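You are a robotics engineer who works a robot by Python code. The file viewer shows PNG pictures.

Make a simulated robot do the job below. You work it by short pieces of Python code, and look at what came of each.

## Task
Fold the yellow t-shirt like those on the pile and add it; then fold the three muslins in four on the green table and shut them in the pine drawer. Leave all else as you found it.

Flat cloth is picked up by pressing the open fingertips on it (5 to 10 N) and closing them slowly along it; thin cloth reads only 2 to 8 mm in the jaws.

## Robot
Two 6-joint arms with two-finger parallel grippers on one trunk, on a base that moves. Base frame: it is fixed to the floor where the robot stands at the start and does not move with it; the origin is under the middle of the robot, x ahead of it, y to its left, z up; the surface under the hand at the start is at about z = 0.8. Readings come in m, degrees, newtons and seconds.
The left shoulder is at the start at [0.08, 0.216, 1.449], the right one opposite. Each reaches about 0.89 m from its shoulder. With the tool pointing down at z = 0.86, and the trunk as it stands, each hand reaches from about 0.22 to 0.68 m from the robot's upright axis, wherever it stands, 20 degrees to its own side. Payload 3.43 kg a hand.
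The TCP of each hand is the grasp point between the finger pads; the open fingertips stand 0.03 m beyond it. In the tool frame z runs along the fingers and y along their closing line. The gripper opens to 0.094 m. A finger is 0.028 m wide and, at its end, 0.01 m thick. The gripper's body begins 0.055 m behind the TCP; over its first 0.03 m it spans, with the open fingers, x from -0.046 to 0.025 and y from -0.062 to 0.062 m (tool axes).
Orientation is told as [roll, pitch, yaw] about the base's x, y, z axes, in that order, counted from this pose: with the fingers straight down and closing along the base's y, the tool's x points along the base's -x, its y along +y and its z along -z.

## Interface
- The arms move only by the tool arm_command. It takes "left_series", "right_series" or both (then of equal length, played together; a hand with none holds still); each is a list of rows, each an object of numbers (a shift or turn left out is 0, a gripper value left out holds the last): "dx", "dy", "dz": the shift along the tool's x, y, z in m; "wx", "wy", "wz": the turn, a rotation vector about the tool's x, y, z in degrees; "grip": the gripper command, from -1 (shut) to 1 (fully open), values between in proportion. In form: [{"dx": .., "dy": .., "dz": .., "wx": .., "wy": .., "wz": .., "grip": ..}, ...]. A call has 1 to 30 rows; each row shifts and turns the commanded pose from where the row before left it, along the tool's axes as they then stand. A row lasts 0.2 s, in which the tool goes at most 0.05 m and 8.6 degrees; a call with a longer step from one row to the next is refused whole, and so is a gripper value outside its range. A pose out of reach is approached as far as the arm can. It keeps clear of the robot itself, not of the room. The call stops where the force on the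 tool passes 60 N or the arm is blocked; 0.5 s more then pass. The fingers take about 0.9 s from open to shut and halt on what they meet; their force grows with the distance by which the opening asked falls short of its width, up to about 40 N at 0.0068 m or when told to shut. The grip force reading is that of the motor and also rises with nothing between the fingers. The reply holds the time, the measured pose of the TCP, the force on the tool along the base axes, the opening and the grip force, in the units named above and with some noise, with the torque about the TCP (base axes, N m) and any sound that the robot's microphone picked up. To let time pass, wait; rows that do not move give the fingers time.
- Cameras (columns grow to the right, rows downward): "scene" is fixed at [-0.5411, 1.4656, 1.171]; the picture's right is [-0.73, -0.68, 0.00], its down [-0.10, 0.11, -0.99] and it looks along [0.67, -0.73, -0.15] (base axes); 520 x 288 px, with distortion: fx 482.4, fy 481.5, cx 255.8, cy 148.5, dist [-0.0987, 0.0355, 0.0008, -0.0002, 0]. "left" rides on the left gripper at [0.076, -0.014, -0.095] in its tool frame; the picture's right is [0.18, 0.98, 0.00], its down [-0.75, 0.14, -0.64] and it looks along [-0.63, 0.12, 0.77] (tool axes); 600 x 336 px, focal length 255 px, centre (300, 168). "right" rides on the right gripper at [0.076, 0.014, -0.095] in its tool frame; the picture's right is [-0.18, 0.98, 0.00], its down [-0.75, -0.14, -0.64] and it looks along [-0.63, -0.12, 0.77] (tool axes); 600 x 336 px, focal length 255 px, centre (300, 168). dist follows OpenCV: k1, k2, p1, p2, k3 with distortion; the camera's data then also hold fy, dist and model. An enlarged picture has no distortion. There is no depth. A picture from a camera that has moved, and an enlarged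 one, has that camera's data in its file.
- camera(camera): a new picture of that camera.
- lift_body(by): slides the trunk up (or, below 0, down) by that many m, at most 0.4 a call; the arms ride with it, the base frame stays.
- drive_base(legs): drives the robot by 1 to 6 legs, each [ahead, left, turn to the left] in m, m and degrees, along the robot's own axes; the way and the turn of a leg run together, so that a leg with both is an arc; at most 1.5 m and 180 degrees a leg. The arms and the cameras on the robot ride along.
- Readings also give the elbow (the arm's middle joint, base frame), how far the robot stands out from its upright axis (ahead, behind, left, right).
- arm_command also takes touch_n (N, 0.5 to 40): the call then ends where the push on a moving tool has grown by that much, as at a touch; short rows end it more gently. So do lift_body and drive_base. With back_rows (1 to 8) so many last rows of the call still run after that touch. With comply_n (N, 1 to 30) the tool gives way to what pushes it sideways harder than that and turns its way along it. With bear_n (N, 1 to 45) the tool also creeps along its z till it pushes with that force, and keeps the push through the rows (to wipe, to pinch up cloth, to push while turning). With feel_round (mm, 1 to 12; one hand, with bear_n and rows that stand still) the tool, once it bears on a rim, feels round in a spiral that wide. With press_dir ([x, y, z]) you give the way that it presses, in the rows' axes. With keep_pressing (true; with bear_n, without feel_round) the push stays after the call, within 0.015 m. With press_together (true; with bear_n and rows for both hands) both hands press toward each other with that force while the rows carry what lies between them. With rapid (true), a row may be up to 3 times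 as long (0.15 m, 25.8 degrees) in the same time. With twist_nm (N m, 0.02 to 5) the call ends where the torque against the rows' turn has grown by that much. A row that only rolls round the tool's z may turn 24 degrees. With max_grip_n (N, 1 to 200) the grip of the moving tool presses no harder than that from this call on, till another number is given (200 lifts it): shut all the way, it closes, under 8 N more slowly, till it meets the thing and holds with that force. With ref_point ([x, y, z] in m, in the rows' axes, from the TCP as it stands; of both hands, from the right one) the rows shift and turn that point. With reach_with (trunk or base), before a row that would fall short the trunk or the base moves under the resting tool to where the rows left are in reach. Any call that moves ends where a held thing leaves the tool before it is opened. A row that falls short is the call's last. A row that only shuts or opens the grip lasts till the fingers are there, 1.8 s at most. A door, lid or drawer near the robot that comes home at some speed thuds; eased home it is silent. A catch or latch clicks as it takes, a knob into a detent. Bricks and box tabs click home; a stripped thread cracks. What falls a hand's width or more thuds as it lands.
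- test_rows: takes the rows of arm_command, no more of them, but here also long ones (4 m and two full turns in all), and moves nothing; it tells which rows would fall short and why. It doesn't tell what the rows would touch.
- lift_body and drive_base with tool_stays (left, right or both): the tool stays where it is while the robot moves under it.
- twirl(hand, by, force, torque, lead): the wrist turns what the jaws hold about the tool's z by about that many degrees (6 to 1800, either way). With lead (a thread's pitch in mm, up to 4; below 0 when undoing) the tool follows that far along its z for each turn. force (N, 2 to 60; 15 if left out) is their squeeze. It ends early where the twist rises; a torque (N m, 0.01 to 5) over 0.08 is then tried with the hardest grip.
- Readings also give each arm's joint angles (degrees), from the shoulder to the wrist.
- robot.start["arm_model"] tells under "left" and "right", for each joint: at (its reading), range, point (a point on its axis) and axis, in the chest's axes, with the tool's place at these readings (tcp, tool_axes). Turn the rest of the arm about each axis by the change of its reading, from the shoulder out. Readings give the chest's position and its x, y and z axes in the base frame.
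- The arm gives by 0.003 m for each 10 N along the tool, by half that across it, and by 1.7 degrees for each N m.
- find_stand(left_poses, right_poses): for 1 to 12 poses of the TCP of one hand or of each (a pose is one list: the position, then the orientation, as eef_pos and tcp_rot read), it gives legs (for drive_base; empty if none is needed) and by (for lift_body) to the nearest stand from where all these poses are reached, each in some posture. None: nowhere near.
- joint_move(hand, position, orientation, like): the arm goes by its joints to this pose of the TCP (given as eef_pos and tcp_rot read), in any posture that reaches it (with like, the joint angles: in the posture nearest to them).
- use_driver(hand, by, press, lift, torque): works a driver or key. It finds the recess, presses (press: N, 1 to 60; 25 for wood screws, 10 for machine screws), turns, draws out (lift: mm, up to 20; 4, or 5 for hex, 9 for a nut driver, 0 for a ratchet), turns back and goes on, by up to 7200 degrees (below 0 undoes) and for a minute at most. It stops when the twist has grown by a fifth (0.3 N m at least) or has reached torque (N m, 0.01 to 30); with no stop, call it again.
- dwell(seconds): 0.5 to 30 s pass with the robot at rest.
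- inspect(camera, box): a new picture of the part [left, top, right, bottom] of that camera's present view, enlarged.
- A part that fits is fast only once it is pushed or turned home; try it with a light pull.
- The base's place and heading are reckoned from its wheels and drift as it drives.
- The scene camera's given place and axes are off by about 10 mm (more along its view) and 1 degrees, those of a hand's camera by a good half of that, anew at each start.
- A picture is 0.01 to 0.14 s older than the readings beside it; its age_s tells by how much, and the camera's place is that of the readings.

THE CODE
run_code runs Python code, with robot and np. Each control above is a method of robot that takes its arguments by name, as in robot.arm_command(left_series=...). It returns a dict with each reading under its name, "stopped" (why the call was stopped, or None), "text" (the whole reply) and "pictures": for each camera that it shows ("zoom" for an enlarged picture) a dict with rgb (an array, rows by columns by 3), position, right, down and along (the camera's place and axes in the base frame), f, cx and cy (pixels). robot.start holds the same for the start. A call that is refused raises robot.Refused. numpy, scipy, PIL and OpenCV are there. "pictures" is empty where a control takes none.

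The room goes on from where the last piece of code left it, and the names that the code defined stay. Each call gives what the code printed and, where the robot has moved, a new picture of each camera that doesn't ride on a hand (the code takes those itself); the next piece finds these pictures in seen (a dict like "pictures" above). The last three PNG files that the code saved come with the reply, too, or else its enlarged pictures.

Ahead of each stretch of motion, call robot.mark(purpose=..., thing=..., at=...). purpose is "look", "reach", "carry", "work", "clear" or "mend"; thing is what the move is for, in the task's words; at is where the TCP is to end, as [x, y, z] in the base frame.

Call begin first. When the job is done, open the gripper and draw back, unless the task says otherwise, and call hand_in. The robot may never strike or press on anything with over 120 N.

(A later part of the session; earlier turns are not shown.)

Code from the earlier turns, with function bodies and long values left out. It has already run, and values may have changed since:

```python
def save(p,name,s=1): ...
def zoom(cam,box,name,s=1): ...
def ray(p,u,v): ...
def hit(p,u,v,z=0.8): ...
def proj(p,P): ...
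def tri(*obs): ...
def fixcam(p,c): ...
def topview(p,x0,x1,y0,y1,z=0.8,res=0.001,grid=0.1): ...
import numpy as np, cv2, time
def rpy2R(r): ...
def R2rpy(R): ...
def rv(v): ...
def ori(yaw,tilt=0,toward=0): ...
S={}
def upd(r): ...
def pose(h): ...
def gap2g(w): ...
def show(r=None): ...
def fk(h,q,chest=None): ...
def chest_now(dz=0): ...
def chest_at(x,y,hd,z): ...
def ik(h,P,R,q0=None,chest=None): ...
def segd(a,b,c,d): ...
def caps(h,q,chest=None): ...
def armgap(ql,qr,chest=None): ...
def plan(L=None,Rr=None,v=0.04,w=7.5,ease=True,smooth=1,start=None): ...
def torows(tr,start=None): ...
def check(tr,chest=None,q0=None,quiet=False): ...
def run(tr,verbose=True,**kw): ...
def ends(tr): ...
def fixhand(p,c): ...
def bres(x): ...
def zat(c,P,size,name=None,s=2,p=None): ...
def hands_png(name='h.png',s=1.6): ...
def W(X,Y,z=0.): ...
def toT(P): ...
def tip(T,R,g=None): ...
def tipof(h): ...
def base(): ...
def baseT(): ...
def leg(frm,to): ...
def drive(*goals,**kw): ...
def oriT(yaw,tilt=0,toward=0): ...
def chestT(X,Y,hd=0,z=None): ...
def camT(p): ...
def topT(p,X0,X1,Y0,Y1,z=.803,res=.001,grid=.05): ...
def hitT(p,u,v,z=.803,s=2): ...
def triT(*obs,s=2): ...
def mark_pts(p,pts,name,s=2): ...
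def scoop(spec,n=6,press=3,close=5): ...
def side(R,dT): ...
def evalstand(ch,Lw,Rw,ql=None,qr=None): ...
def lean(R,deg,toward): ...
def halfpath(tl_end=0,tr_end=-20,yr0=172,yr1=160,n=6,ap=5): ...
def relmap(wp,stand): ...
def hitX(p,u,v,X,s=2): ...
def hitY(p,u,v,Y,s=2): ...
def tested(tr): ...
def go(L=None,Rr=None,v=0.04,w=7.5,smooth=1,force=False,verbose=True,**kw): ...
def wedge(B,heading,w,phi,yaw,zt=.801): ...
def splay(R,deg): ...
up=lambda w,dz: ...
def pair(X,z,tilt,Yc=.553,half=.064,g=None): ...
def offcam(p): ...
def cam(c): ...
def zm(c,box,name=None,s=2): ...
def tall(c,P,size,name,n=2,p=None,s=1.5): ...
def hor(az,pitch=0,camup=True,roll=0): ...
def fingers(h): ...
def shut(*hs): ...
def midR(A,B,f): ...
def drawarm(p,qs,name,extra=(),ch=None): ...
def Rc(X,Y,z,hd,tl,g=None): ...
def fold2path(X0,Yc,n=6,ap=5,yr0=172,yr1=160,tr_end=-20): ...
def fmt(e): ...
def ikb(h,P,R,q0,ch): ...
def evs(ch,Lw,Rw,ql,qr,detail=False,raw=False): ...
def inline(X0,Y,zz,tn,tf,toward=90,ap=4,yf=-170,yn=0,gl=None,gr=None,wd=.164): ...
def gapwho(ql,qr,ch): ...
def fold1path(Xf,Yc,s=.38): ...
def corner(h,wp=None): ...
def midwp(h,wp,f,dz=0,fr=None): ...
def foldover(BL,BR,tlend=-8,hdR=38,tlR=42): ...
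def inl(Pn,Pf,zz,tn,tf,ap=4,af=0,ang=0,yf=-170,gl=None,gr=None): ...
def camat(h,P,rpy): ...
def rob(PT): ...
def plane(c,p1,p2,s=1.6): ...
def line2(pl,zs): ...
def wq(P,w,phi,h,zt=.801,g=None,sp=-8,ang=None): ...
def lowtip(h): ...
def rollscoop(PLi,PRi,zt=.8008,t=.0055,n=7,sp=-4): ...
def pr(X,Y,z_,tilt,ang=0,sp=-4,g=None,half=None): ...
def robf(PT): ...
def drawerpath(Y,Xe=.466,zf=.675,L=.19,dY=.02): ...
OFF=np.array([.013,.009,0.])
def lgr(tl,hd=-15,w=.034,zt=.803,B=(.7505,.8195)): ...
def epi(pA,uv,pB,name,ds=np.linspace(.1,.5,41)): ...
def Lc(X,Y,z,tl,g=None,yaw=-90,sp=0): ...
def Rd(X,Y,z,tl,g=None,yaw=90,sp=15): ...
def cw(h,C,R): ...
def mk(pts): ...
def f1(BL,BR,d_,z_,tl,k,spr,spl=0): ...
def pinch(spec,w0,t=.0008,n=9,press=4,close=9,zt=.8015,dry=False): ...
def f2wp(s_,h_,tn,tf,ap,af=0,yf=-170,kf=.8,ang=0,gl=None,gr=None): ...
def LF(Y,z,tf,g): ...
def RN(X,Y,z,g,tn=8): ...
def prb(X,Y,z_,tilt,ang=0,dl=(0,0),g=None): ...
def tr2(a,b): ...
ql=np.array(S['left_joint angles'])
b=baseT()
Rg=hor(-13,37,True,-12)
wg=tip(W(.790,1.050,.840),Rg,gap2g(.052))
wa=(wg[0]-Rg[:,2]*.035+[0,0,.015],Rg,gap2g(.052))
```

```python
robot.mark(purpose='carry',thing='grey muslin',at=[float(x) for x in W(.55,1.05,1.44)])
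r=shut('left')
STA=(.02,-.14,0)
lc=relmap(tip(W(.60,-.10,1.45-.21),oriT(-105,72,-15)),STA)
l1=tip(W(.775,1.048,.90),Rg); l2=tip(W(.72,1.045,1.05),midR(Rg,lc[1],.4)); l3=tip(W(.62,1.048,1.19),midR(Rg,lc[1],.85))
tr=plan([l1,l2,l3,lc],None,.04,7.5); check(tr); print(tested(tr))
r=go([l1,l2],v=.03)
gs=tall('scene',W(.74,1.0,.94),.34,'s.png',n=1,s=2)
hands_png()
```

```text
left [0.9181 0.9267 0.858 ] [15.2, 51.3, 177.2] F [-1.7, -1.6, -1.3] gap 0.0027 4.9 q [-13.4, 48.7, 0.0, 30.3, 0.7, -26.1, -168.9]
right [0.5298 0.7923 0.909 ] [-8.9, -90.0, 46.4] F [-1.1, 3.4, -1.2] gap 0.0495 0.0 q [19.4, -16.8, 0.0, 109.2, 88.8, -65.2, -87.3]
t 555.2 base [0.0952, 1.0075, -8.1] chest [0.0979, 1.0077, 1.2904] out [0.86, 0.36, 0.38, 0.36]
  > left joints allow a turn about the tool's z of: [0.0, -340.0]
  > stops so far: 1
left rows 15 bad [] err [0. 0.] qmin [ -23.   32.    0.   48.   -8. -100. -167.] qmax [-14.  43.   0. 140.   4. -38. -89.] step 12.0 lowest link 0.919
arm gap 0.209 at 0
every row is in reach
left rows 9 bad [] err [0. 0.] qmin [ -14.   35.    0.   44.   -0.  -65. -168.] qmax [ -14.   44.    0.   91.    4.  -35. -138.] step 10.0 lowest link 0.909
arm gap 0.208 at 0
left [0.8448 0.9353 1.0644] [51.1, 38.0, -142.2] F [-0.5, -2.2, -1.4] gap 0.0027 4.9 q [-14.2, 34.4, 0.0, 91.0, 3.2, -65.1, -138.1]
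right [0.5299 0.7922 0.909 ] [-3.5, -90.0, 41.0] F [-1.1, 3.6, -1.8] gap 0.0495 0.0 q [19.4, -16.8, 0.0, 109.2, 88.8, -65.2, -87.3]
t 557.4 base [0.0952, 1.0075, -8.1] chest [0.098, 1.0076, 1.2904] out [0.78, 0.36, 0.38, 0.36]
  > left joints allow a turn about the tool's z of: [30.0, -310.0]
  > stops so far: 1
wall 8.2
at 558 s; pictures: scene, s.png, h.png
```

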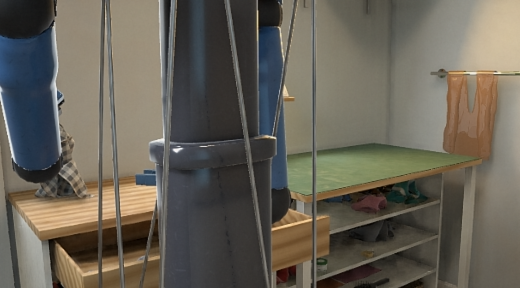

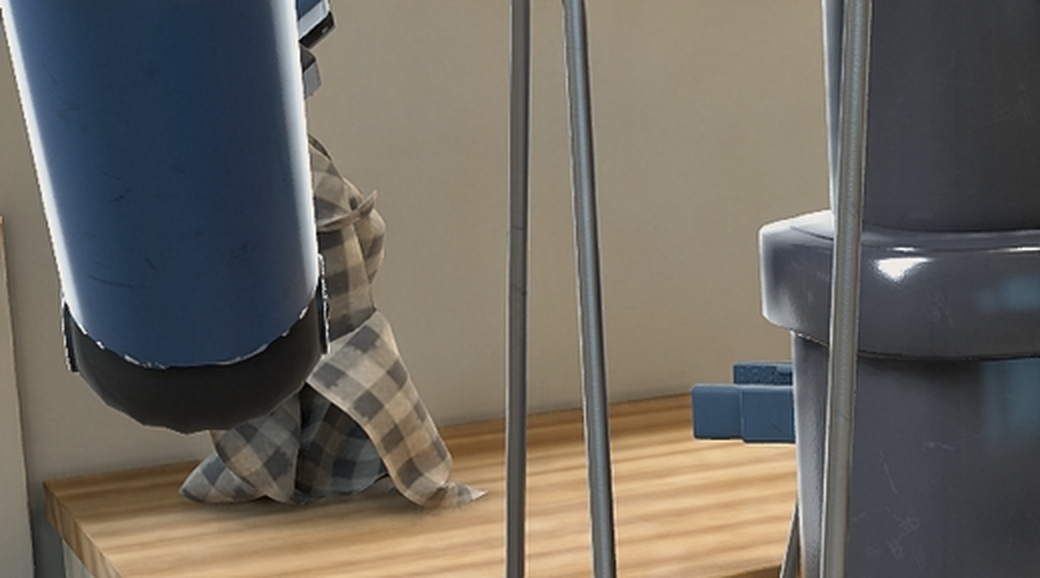

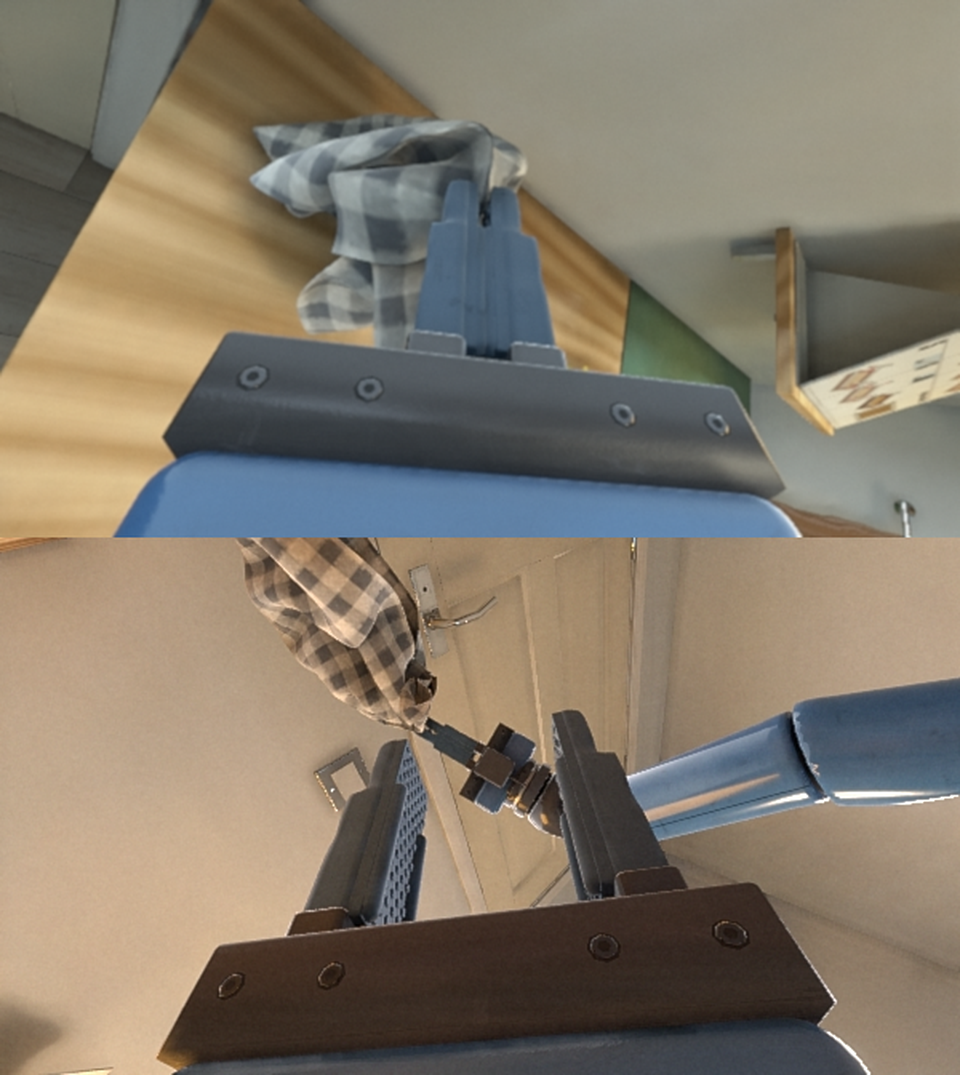

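```python
r=go([l3,lc],v=.035,verbose=False)
r=upd(robot.lift_body(by=.21)); show(r); print(r['stopped'],toT(tipof('left')))
gs=tall('scene',W(.53,1.05,1.15),.7,'s.png',n=2,s=1.3)
hands_png()
```

```text
left [0.649  0.9776 1.458 ] [72.3, 0.1, -113.4] F [-0.4, -1.8, -1.4] gap 0.0027 4.4 q [-22.4, 31.7, 0.0, 140.1, -7.0, -99.5, -89.0]
right [0.5302 0.7922 1.1188] [-14.9, -90.0, 52.5] F [-2.1, 3.1, -2.4] gap 0.0495 0.1 q [19.4, -16.8, 0.0, 109.1, 88.9, -65.2, -87.4]
t 564.1 base [0.0952, 1.0076, -8.1] chest [0.0981, 1.0075, 1.5007] out [0.58, 0.36, 0.38, 0.36]
  > stops so far: 1
None [0.5213 1.0573 1.4489]
at 566 s; pictures: scene, s.png, h.png
```

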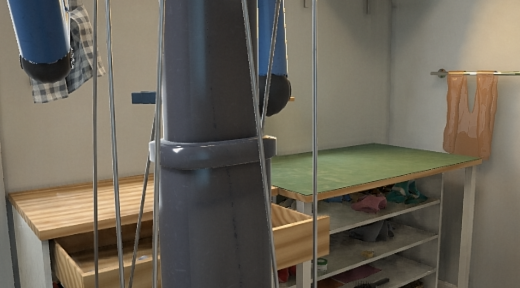

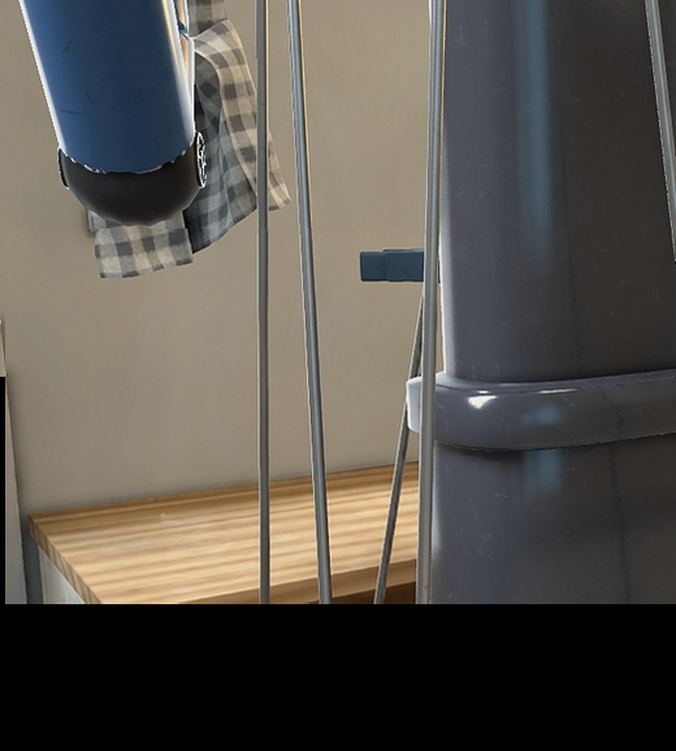

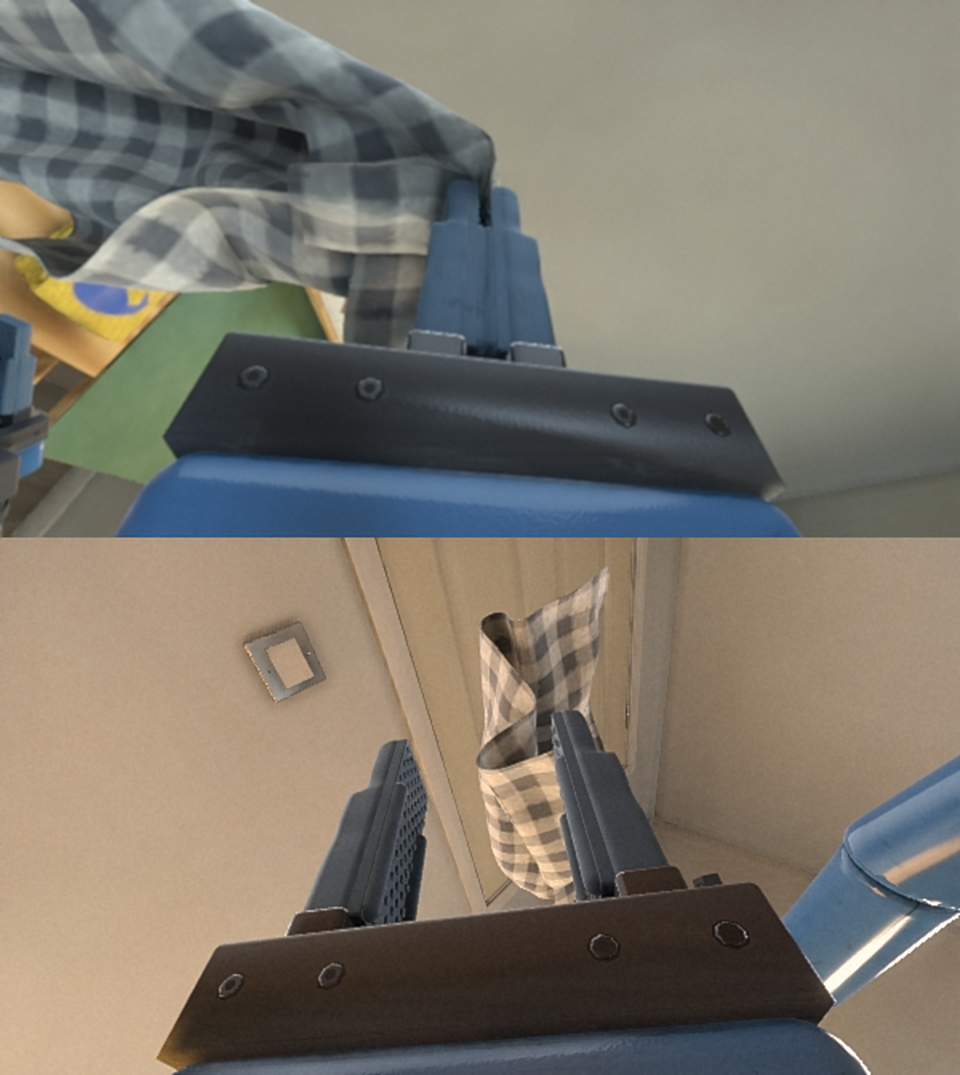

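```python
robot.mark(purpose='carry',thing='grey muslin',at=[float(x) for x in W(.58,-.10,1.45)])
r=drive((-.09,.30,0),STA); print(r['stopped'])
print(toT(tipof('left')),toT(tipof('right')))
gs=tall('scene',W(.58,-.12,1.25),.5,'s.png',n=2,s=1.5)
hands_png()
```

```text
left [ 0.5391 -0.1816  1.4581] [72.2, 0.2, -114.2] F [-1.9, -3.4, -0.4] gap 0.0027 4.8 q [-22.3, 31.7, 0.0, 140.1, -6.9, -99.5, -89.0]
right [ 0.4173 -0.365   1.119 ] [90.0, -89.9, -53.3] F [-1.3, 2.6, -0.4] gap 0.0495 0.1 q [19.4, -16.8, 0.0, 109.2, 88.9, -65.2, -87.4]
t 573.9 base [-0.0119, -0.1433, -9.0] chest [-0.0114, -0.1442, 1.5007] out [0.58, 0.36, 0.37, 0.36]
  > stops so far: 1
baseT [ 0.0099 -0.1435 -0.3   ]
None
[ 0.5879 -0.1056  1.4489] [ 0.4888 -0.2763  1.119 ]
at 576 s; pictures: scene, s.png, h.png
```

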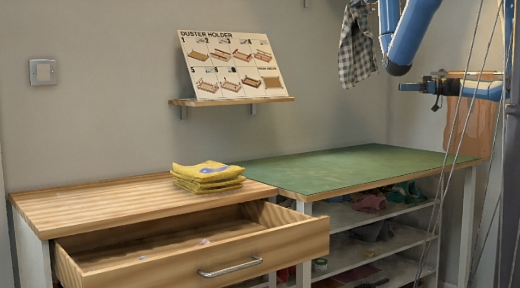

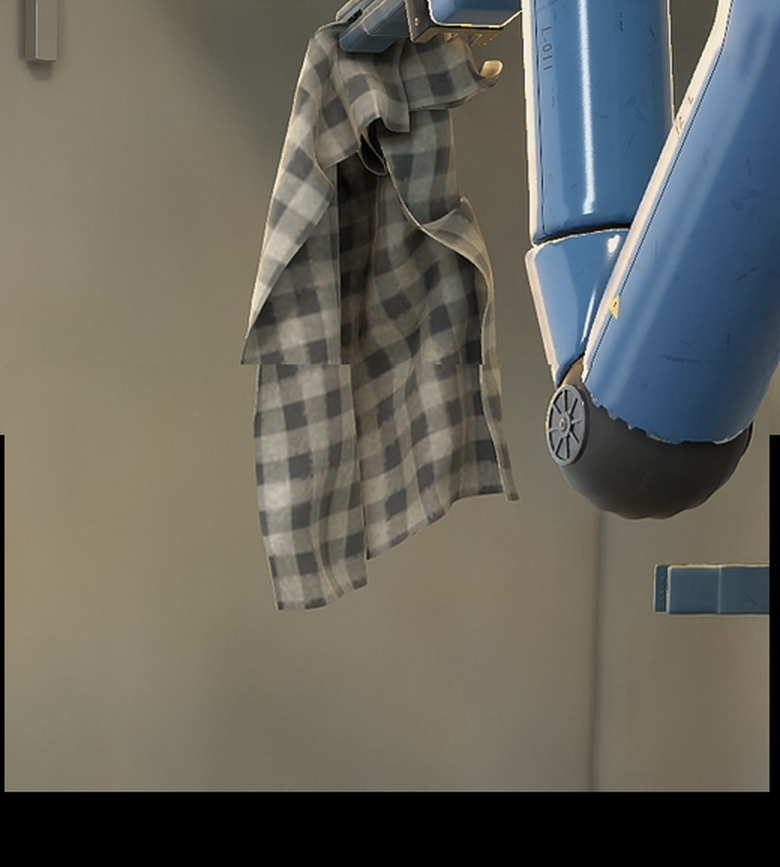

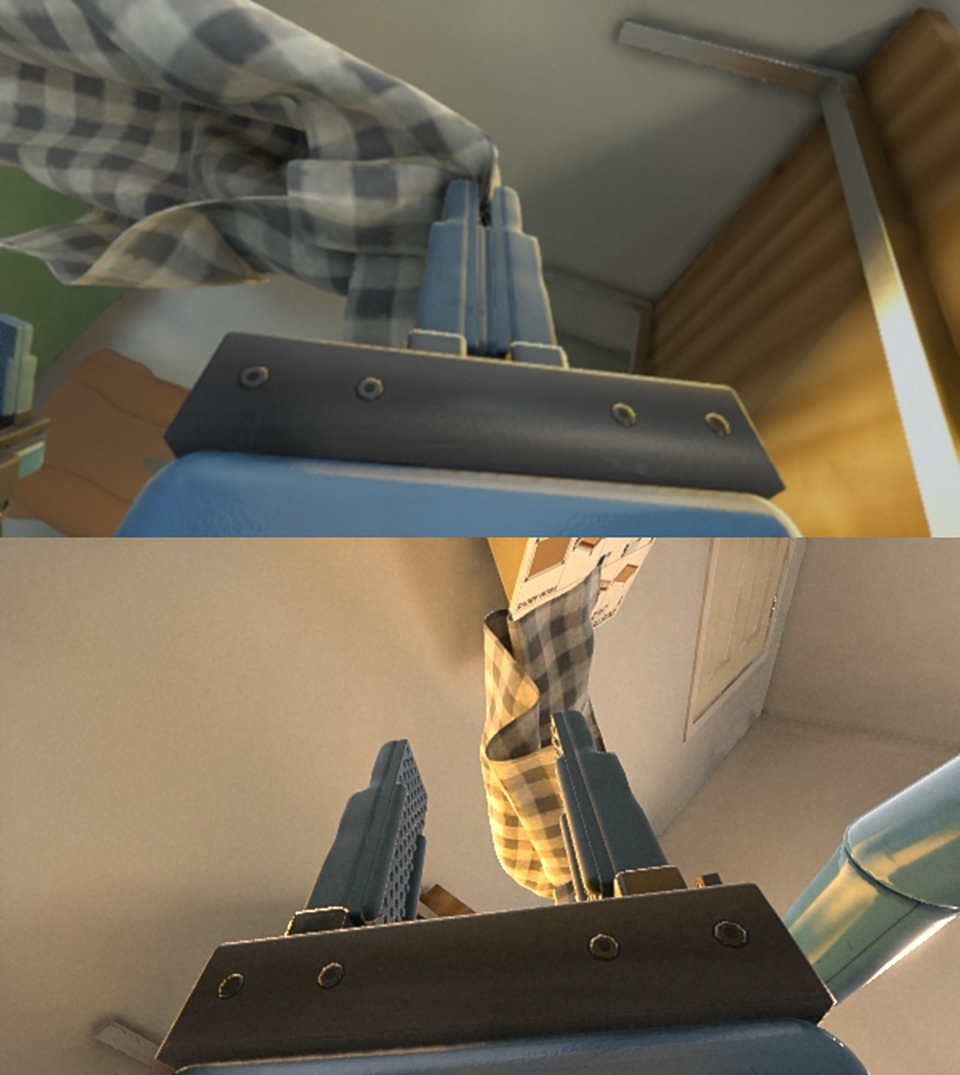

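```python
import time; time.sleep(2.5)
gs=zat('scene',W(.58,-.14,1.16),.2,'s.png')
gr=zm('right',[265,0,425,150],'zr.png')
print(proj(gs,np.array(fingers('right')))*2)
gl=zm('left',[0,60,200,200],'zl.png')
```

```text
[[1302.8981  446.438 ]
 [1295.4229  445.6276]
 [1299.6282  545.1791]
 [1292.1803  543.8841]
 [1341.0183  450.5706]
 [1348.9531  451.4309]
 [1337.6073  551.783 ]
 [1345.5125  553.1576]]
at 581 s; pictures: s.png, zr.png, zl.png
```

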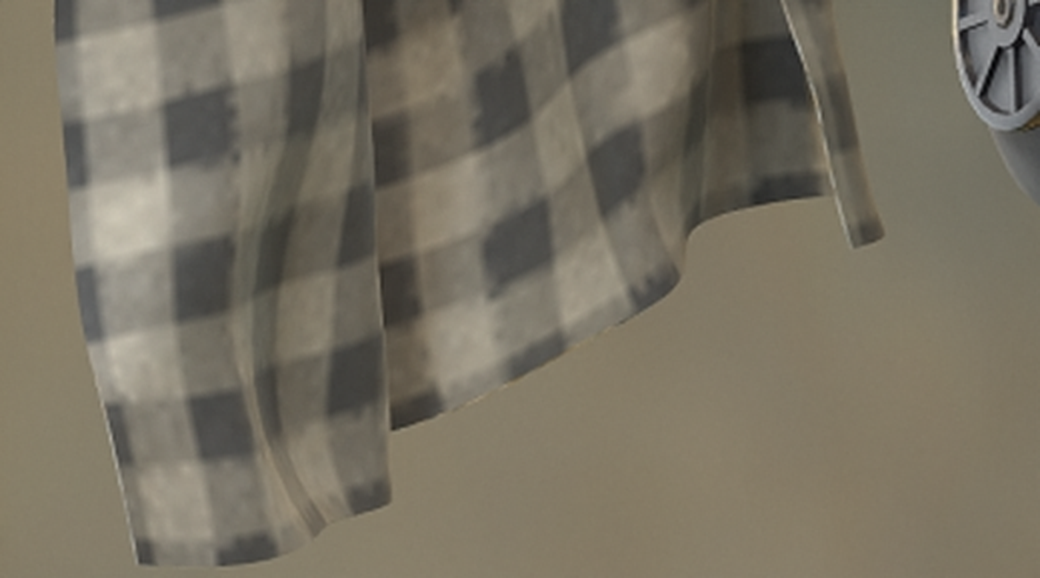

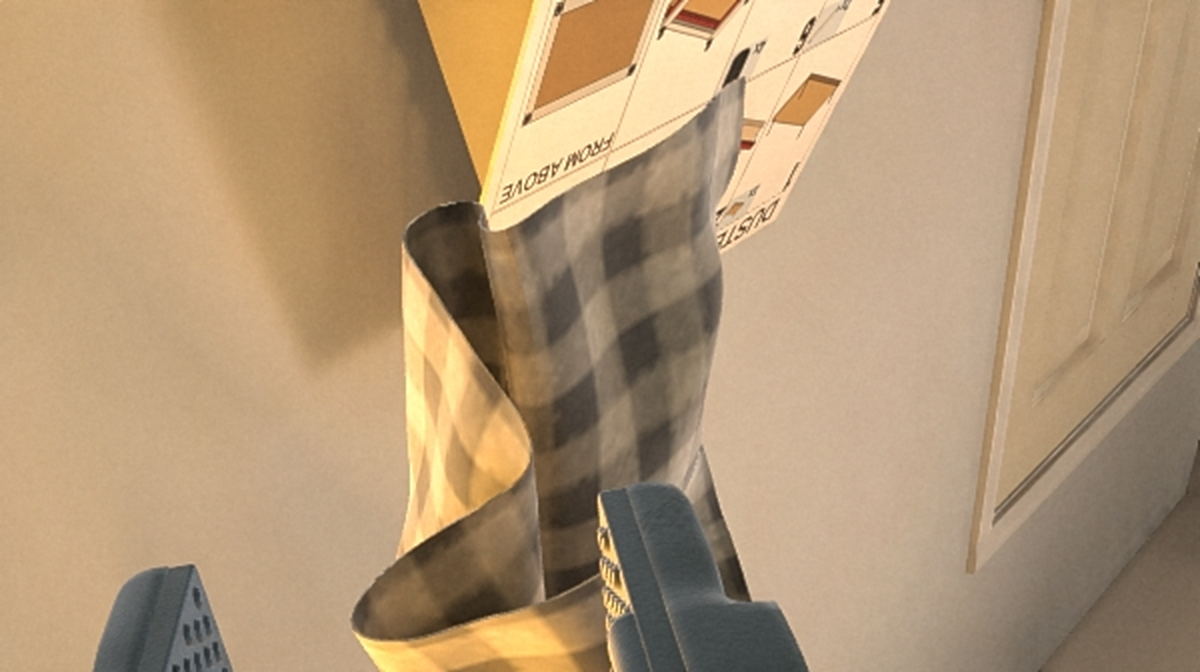

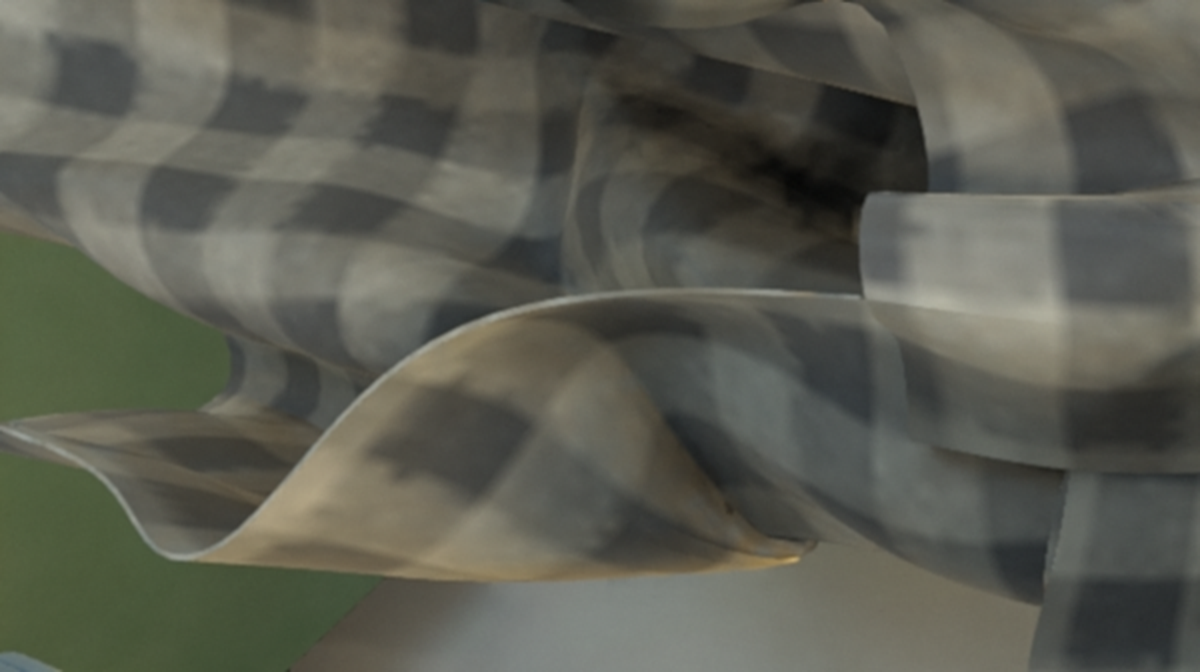

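```python
zf=zat('scene',tipof('right'),.12); mark_pts(zf,fingers('right'),'f.png')
print(OFF)
print('P',triT((gs,138,565),(gr,744,78)))
print('bend1',triT((gs,390,500),(gr,490,228)))
print('Q',triT((gs,852,247),(gl,0,430)))
print('Qbend',triT((gs,884,238),(gr,355,625)))
gr2=zm('right',[290,80,410,200],'zr.png')
```

```text
[0.013 0.009 0.   ]
P (array([ 0.5871, -0.0362,  1.1111]), array([0.0008, 0.0008]))
bend1 (array([ 0.6042, -0.1272,  1.1217]), array([0.0011, 0.0011]))
Q (array([ 0.545 , -0.2022,  1.1715]), array([0.0046, 0.0046]))
Qbend (array([ 0.5646, -0.2287,  1.1715]), array([0.0005, 0.0005]))
at 581 s; pictures: f.png, zr.png
```

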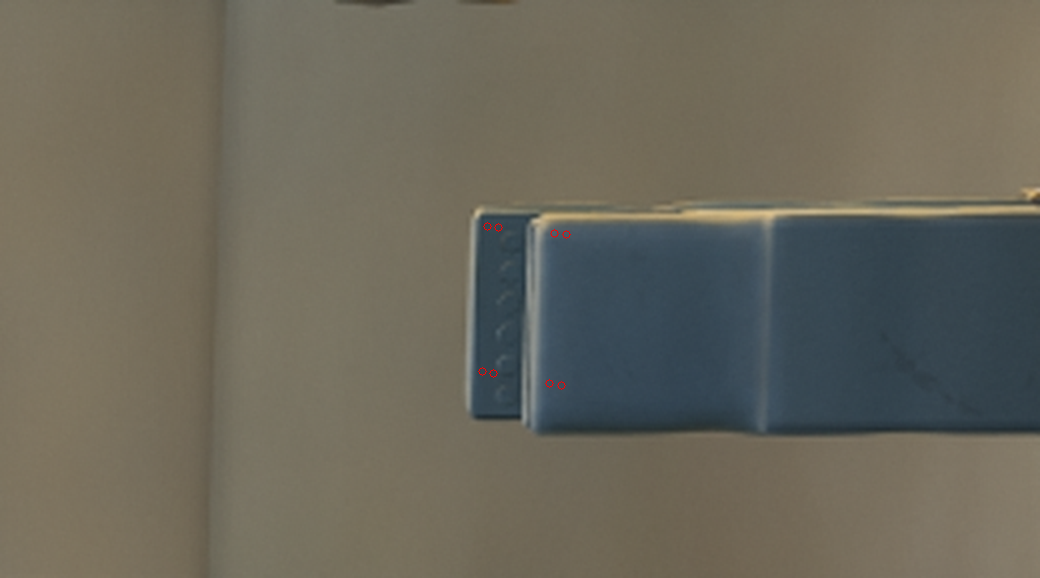

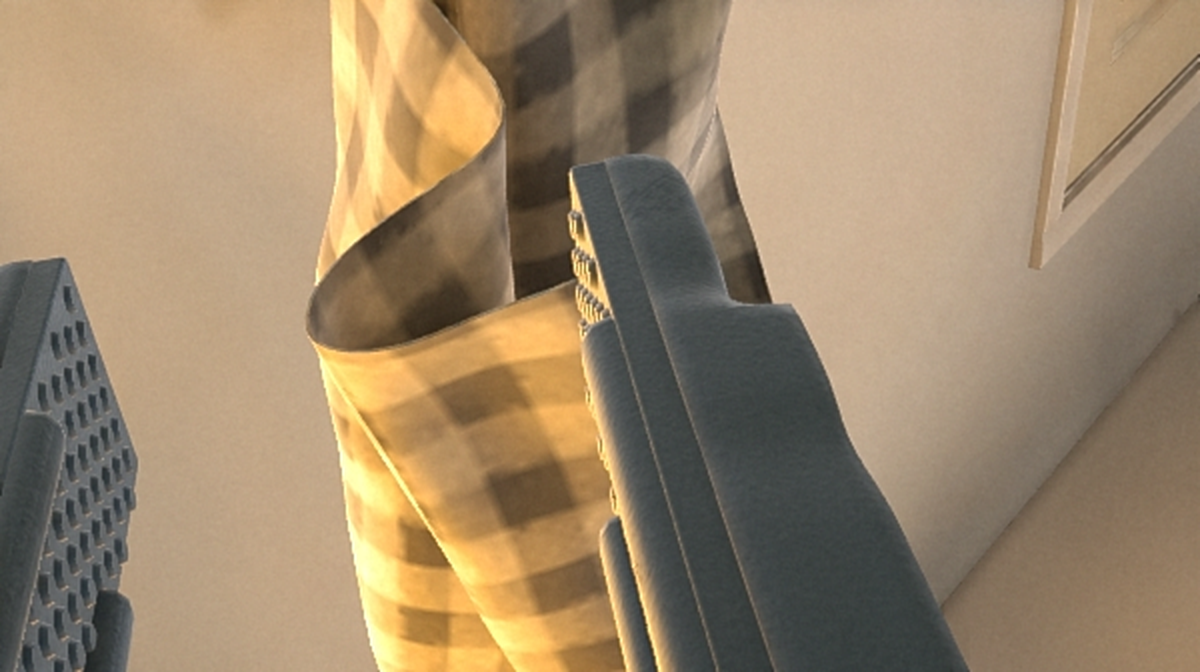

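```python
print([triT((gs,u,v),(gr,a,b)) for (u,v),(a,b) in [((245,545),(690,135)),((320,535),(605,172))]])
ql=np.array(S['left_joint angles']);qr=np.array(S['right_joint angles']); l0=pose('left'); r0=pose('right')
for hd,pt in [(95,-35),(88,-35),(80,-30),(88,-25)]:
    Rr=hor(hd,pt,False)
    ws=[tip(W(.55,-.19,1.065),midR(r0[1],Rr,.55)),tip(W(.59,-.075,1.075),Rr),tip(W(.588,-.04,1.125),Rr)]
    print(hd,pt,evs(chestT(*baseT()),[l0]*3,ws,ql,qr,detail=True))
```

```text
[(array([ 0.5856, -0.0653,  1.1158]), array([0.0024, 0.0024])), (array([ 0.5923, -0.0941,  1.1168]), array([0.0022, 0.0022]))]
[[   0.       0.       0.261  -22.      32.     140.      -7.     -99.     -89.       6.      14.      51.     113.     -87.    -114.   ]
 [   0.      36.1      0.2    -22.      32.     140.      -7.     -99.     -89.      -9.      37.      12.     118.     -95.    -127.   ]
 [   0.      22.6      0.178  -22.      32.     140.      -7.     -99.     -89.     -14.      40.      13.     122.     -96.    -126.   ]]
95 -35 e[ 0.  36.1] gap0.178@2 elb[140.  12.] wr[-99. -96.] roll[ 89. 127.]
[[   0.       0.       0.263  -22.      32.     140.      -7.     -99.     -89.       5.      11.      55.     115.     -83.    -115.   ]
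 [   0.      29.2      0.197  -22.      32.     140.      -7.     -99.     -89.     -10.      36.      12.     123.     -94.    -131.   ]
 [   0.      15.5      0.175  -22.      32.     140.      -7.     -99.     -89.     -14.      39.      12.     126.     -94.    -130.   ]]
88 -35 e[ 0.  29.2] gap0.175@2 elb[140.  12.] wr[-99. -94.] roll[ 89. 131.]
[[   0.       0.       0.259  -22.      32.     140.      -7.     -99.     -89.       5.       7.      62.     113.     -77.    -114.   ]
 [   0.      15.3      0.196  -22.      32.     140.      -7.     -99.     -89.     -10.      35.      12.     124.     -91.    -136.   ]
 [   0.       1.6      0.174  -22.      32.     140.      -7.     -99.     -89.     -15.      38.      12.     128.     -92.    -135.   ]]
80 -30 e[ 0.  15.3] gap0.174@2 elb[140.  12.] wr[-99. -92.] roll[ 89. 136.]
[[   0.       0.       0.264  -22.      32.     140.      -7.     -99.     -89.       6.       9.      62.     108.     -81.    -110.   ]
 [   0.      16.9      0.203  -22.      32.     140.      -7.     -99.     -89.      -8.      38.      12.     115.     -92.    -130.   ]
 [   0.       3.4      0.181  -22.      32.     140.      -7.     -99.     -89.     -12.      41.      12.     118.     -93.    -129.   ]]
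88 -25 e[ 0.  16.9] gap0.181@2 elb[140.  12.] wr[-99. -93.] roll[ 89. 130.]
at 581 s; pictures: none, as the robot has not moved
```

```python
lr=tip(W(.58,-.13,1.445),hor(-15,20,False))
robot.mark(purpose='work',thing='grey muslin, turn a corner to the right hand',at=[float(x) for x in lr[0]])
r=go([lr],w=6.5)
time.sleep(3)
gs=tall('scene',W(.58,-.13,1.25),.46,'s.png',n=2,s=1.5)
hands_png()
```

```text
left rows 15 bad [] err [0. 0.] qmin [ -27.   32.    0.  139.  -12. -102.  -83.] qmax [ -23.   33.    0.  140.   -7. -100.    2.] step 7.0 lowest link 1.157
arm gap 0.228 at 14
left [ 0.5282 -0.2033  1.455 ] [-0.7, -70.0, -22.9] F [-2.0, -2.0, -0.7] gap 0.0027 5.0 q [-27.3, 32.9, 0.0, 138.7, -12.1, -101.8, 2.1]
right [ 0.4173 -0.3635  1.1192] [-1.2, -90.0, 38.0] F [-1.3, 2.5, -0.6] gap 0.0495 0.0 q [19.4, -16.8, 0.0, 109.2, 88.9, -65.2, -87.4]
t 584.5 base [-0.0119, -0.1431, -9.0] chest [-0.0116, -0.1423, 1.5007] out [0.58, 0.36, 0.37, 0.35]
  > left joints allow a turn about the tool's z of: [170.0, -170.0]
  > stops so far: 1
wall 11.1
at 587 s; pictures: scene, s.png, h.png
```

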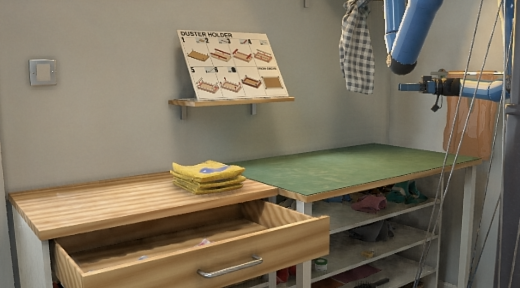

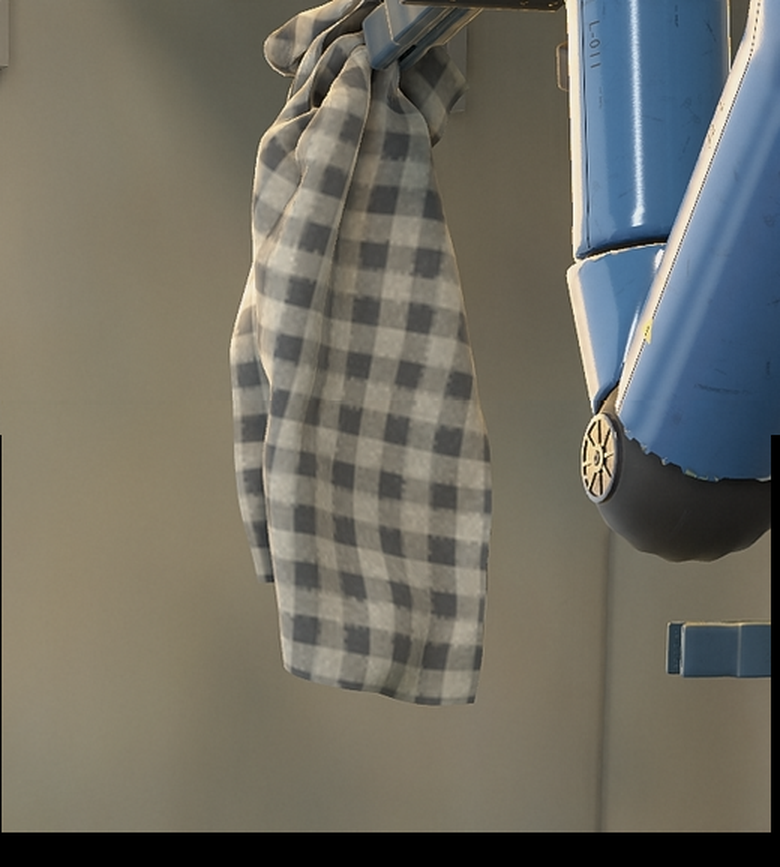

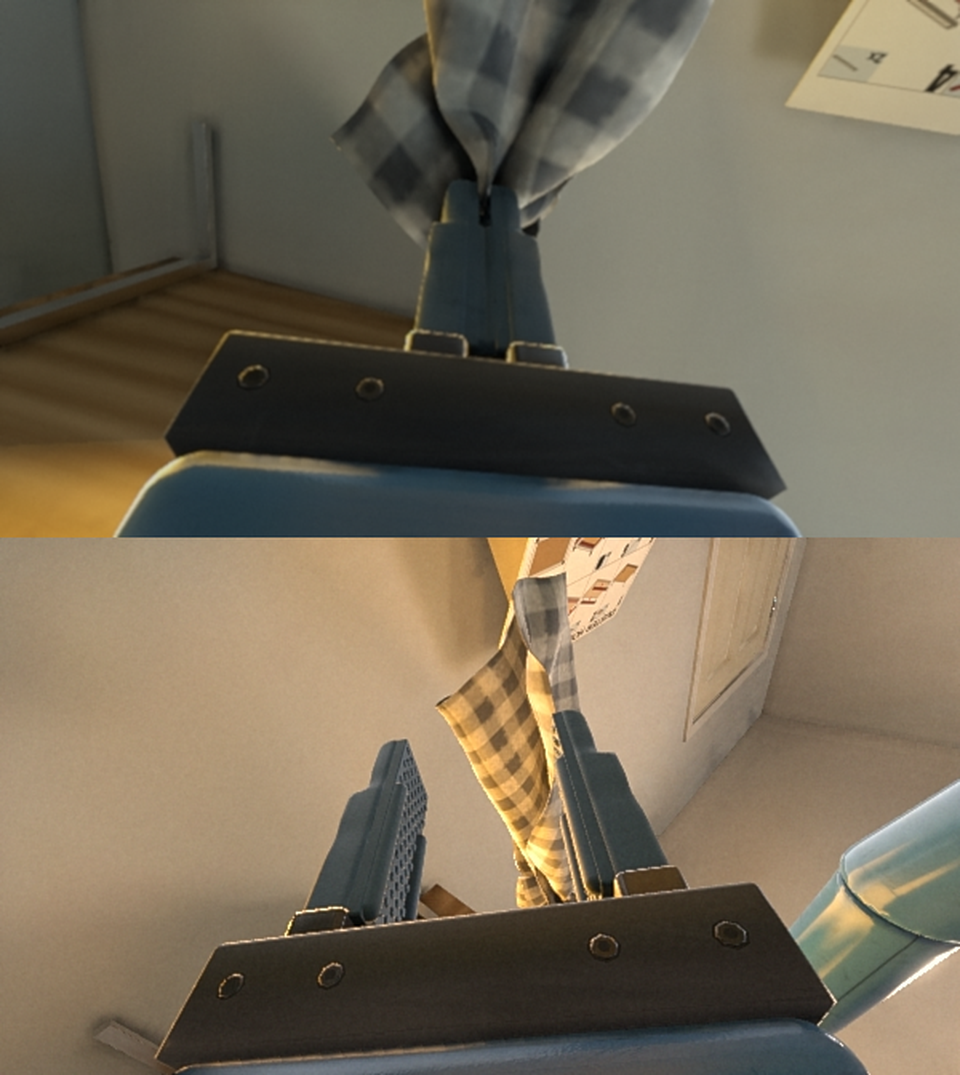

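```python
gs=zat('scene',W(.57,-.13,1.15),.17,'s.png')
gr=zm('right',[255,0,415,130],'zr.png')
```

```text
at 587 s; pictures: s.png, zr.png
```

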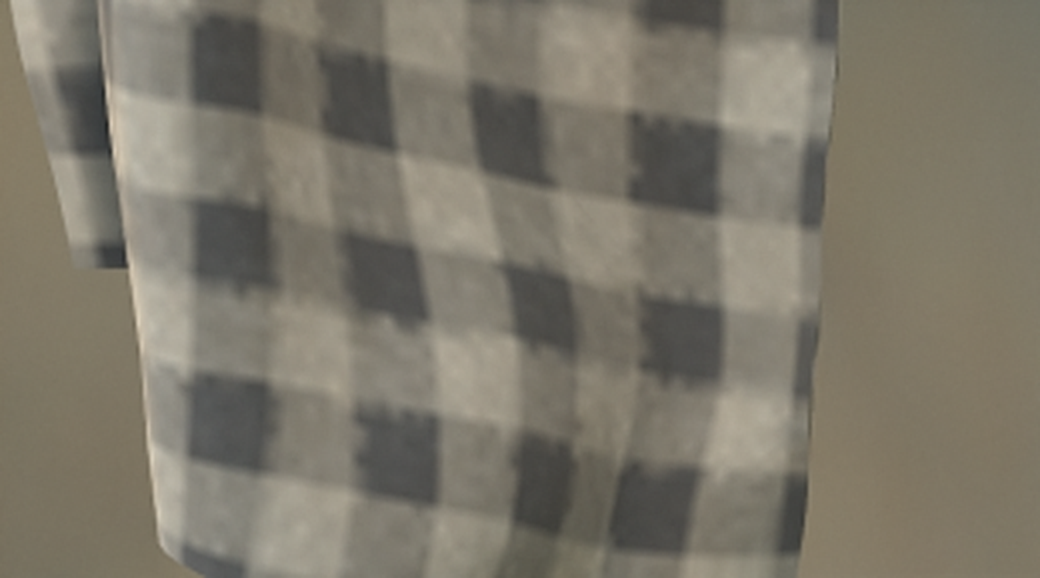

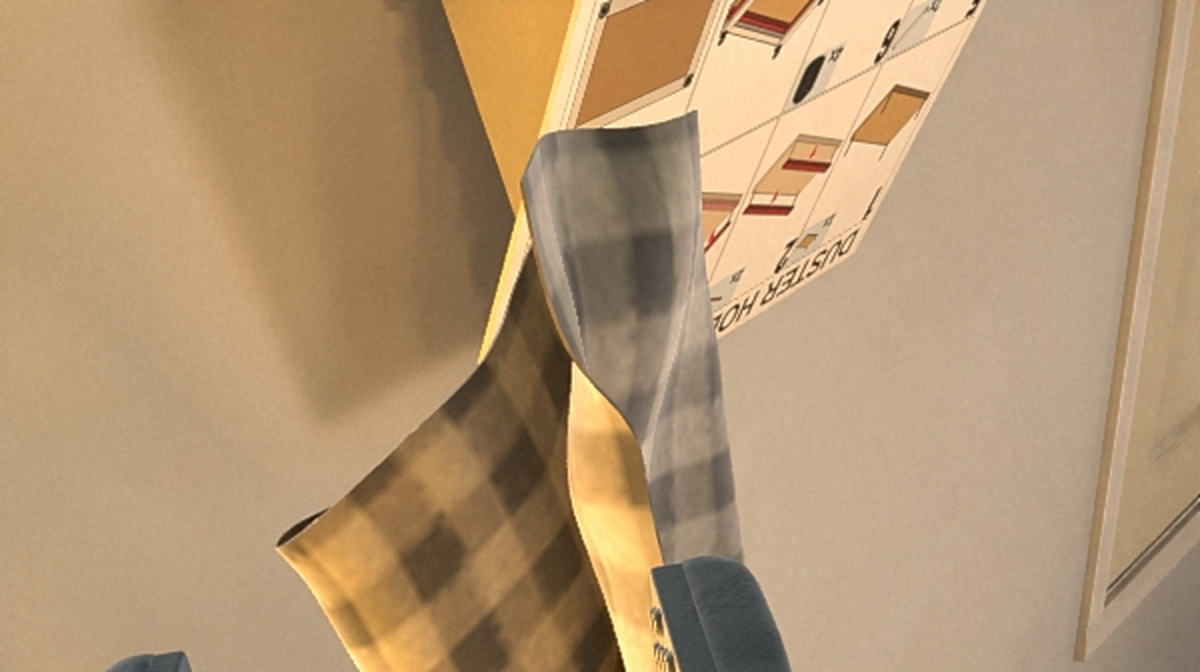

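```python
gs=zat('scene',W(.56,-.13,1.12),.15,'s.png')
print(proj(gs,np.array([W(.56,-.13,1.12)]))*2)
```

```text
[[535.5166 293.7053]]
at 587 s; pictures: s.png
```

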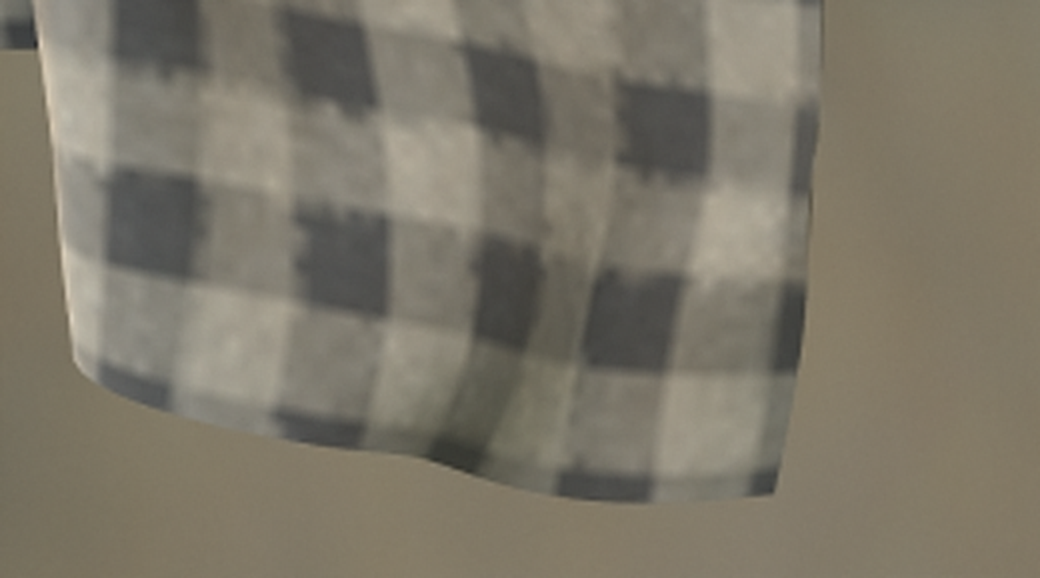

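```python
for a in [(776,493),(650,502),(560,497),(430,459),(280,438),(75,362)]:
    print(a,[(b,)+tuple(np.round(x,4) for x in triT((gs,*a),(gr,*b))) for b in [(522,180),(545,133),(620,127),(697,111)] if triT((gs,*a),(gr,*b))[1][0]<.004])
for a,b in [((800,365),(545,290)),((812,190),(590,380)),((822,30),(640,440))]: print(triT((gs,*a),(gr,*b)))
```

```text
(776, 493) [((522, 180), array([ 0.5542, -0.1785,  1.0895]), array([0.0006, 0.0006])), ((545, 133), array([ 0.5517, -0.1745,  1.0867]), array([0.0025, 0.0025])), ((620, 127), array([ 0.5437, -0.1652,  1.0878]), array([0.0019, 0.0019])), ((697, 111), array([ 0.5356, -0.1555,  1.0882]), array([0.002, 0.002]))]
(650, 502) [((522, 180), array([ 0.5665, -0.1652,  1.0909]), array([0.0032, 0.0032])), ((545, 133), array([ 0.5637, -0.1609,  1.0879]), array([0.0001, 0.0001])), ((620, 127), array([ 0.5552, -0.1511,  1.089 ]), array([0.0005, 0.0005])), ((697, 111), array([ 0.5464, -0.1407,  1.0894]), array([0.0004, 0.0004]))]
(560, 497) [((545, 133), array([ 0.5725, -0.1511,  1.0896]), array([0.0008, 0.0008])), ((620, 127), array([ 0.5635, -0.1408,  1.0908]), array([0.0014, 0.0014])), ((697, 111), array([ 0.5542, -0.13  ,  1.0912]), array([0.0013, 0.0013]))]
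(430, 459) [((522, 180), array([ 0.5887, -0.1413,  1.0979]), array([0.0035, 0.0035])), ((545, 133), array([ 0.5856, -0.1365,  1.0945]), array([0.0002, 0.0002])), ((620, 127), array([ 0.5758, -0.1255,  1.0957]), array([0.0005, 0.0005])), ((697, 111), array([ 0.5657, -0.1141,  1.0961]), array([0.0003, 0.0003]))]
(280, 438) [((545, 133), array([ 0.6004, -0.1199,  1.0983]), array([0.0003, 0.0003])), ((620, 127), array([ 0.5897, -0.1082,  1.0996]), array([0.001, 0.001])), ((697, 111), array([ 0.5788, -0.0961,  1.1001]), array([0.0009, 0.0009]))]
(75, 362) [((522, 180), array([ 0.6252, -0.1021,  1.1114]), array([0.0019, 0.0019])), ((545, 133), array([ 0.6213, -0.0966,  1.1073]), array([0.0024, 0.0024])), ((620, 127), array([ 0.6094, -0.084 ,  1.1086]), array([0.0016, 0.0016])), ((697, 111), array([ 0.5972, -0.0708,  1.109 ]), array([0.0017, 0.0017]))]
(array([ 0.5514, -0.1794,  1.1077]), array([0.0005, 0.0005]))
(array([ 0.5477, -0.1743,  1.1297]), array([0.005, 0.005]))
(array([ 0.5431, -0.1667,  1.1489]), array([0.01, 0.01]))
at 587 s; pictures: none, as the robot has not moved
```

```python
Rr=hor(55,0,False)
wg=tip(W(.566,-.1605,1.099),Rr,gap2g(.045)); wa=(wg[0]-Rr[:,2]*.05,Rr,gap2g(.05))
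robot.mark(purpose='reach',thing='corner of the grey muslin',at=[float(x) for x in wg[0]])
r=go(None,[wa,wg],v=.025)
gs=zat('scene',W(.56,-.16,1.11),.12,'s.png')
gr=zat('right',tipof('right'),.09,'zr.png')
```

```text
right rows 7 bad [] err [0. 0.] qmin [ -1. -14.   0.  92.  89. -64. -90.] qmax [ 15.  -2.   0. 106.  90. -54. -88.] step 4.0 lowest link 1.049
arm gap 0.195 at 6
left [ 0.5279 -0.2032  1.4552] [-0.4, -70.0, -23.3] F [-1.7, -2.5, -1.5] gap 0.0027 4.9 q [-27.3, 32.9, 0.0, 138.7, -12.1, -101.8, 2.0]
right [ 0.5142 -0.266   1.0989] [30.1, -89.9, 16.2] F [-1.4, 2.6, -1.0] gap 0.0456 0.2 q [-1.1, -1.9, 0.0, 91.8, 90.0, -54.2, -90.1]
t 589.1 base [-0.0119, -0.1431, -9.0] chest [-0.0117, -0.1421, 1.5007] out [0.58, 0.36, 0.37, 0.32]
  > right joints allow a turn about the tool's z of: [260.0, -80.0]
  > stops so far: 1
wall 7.0
at 589 s; pictures: scene, s.png, zr.png
```

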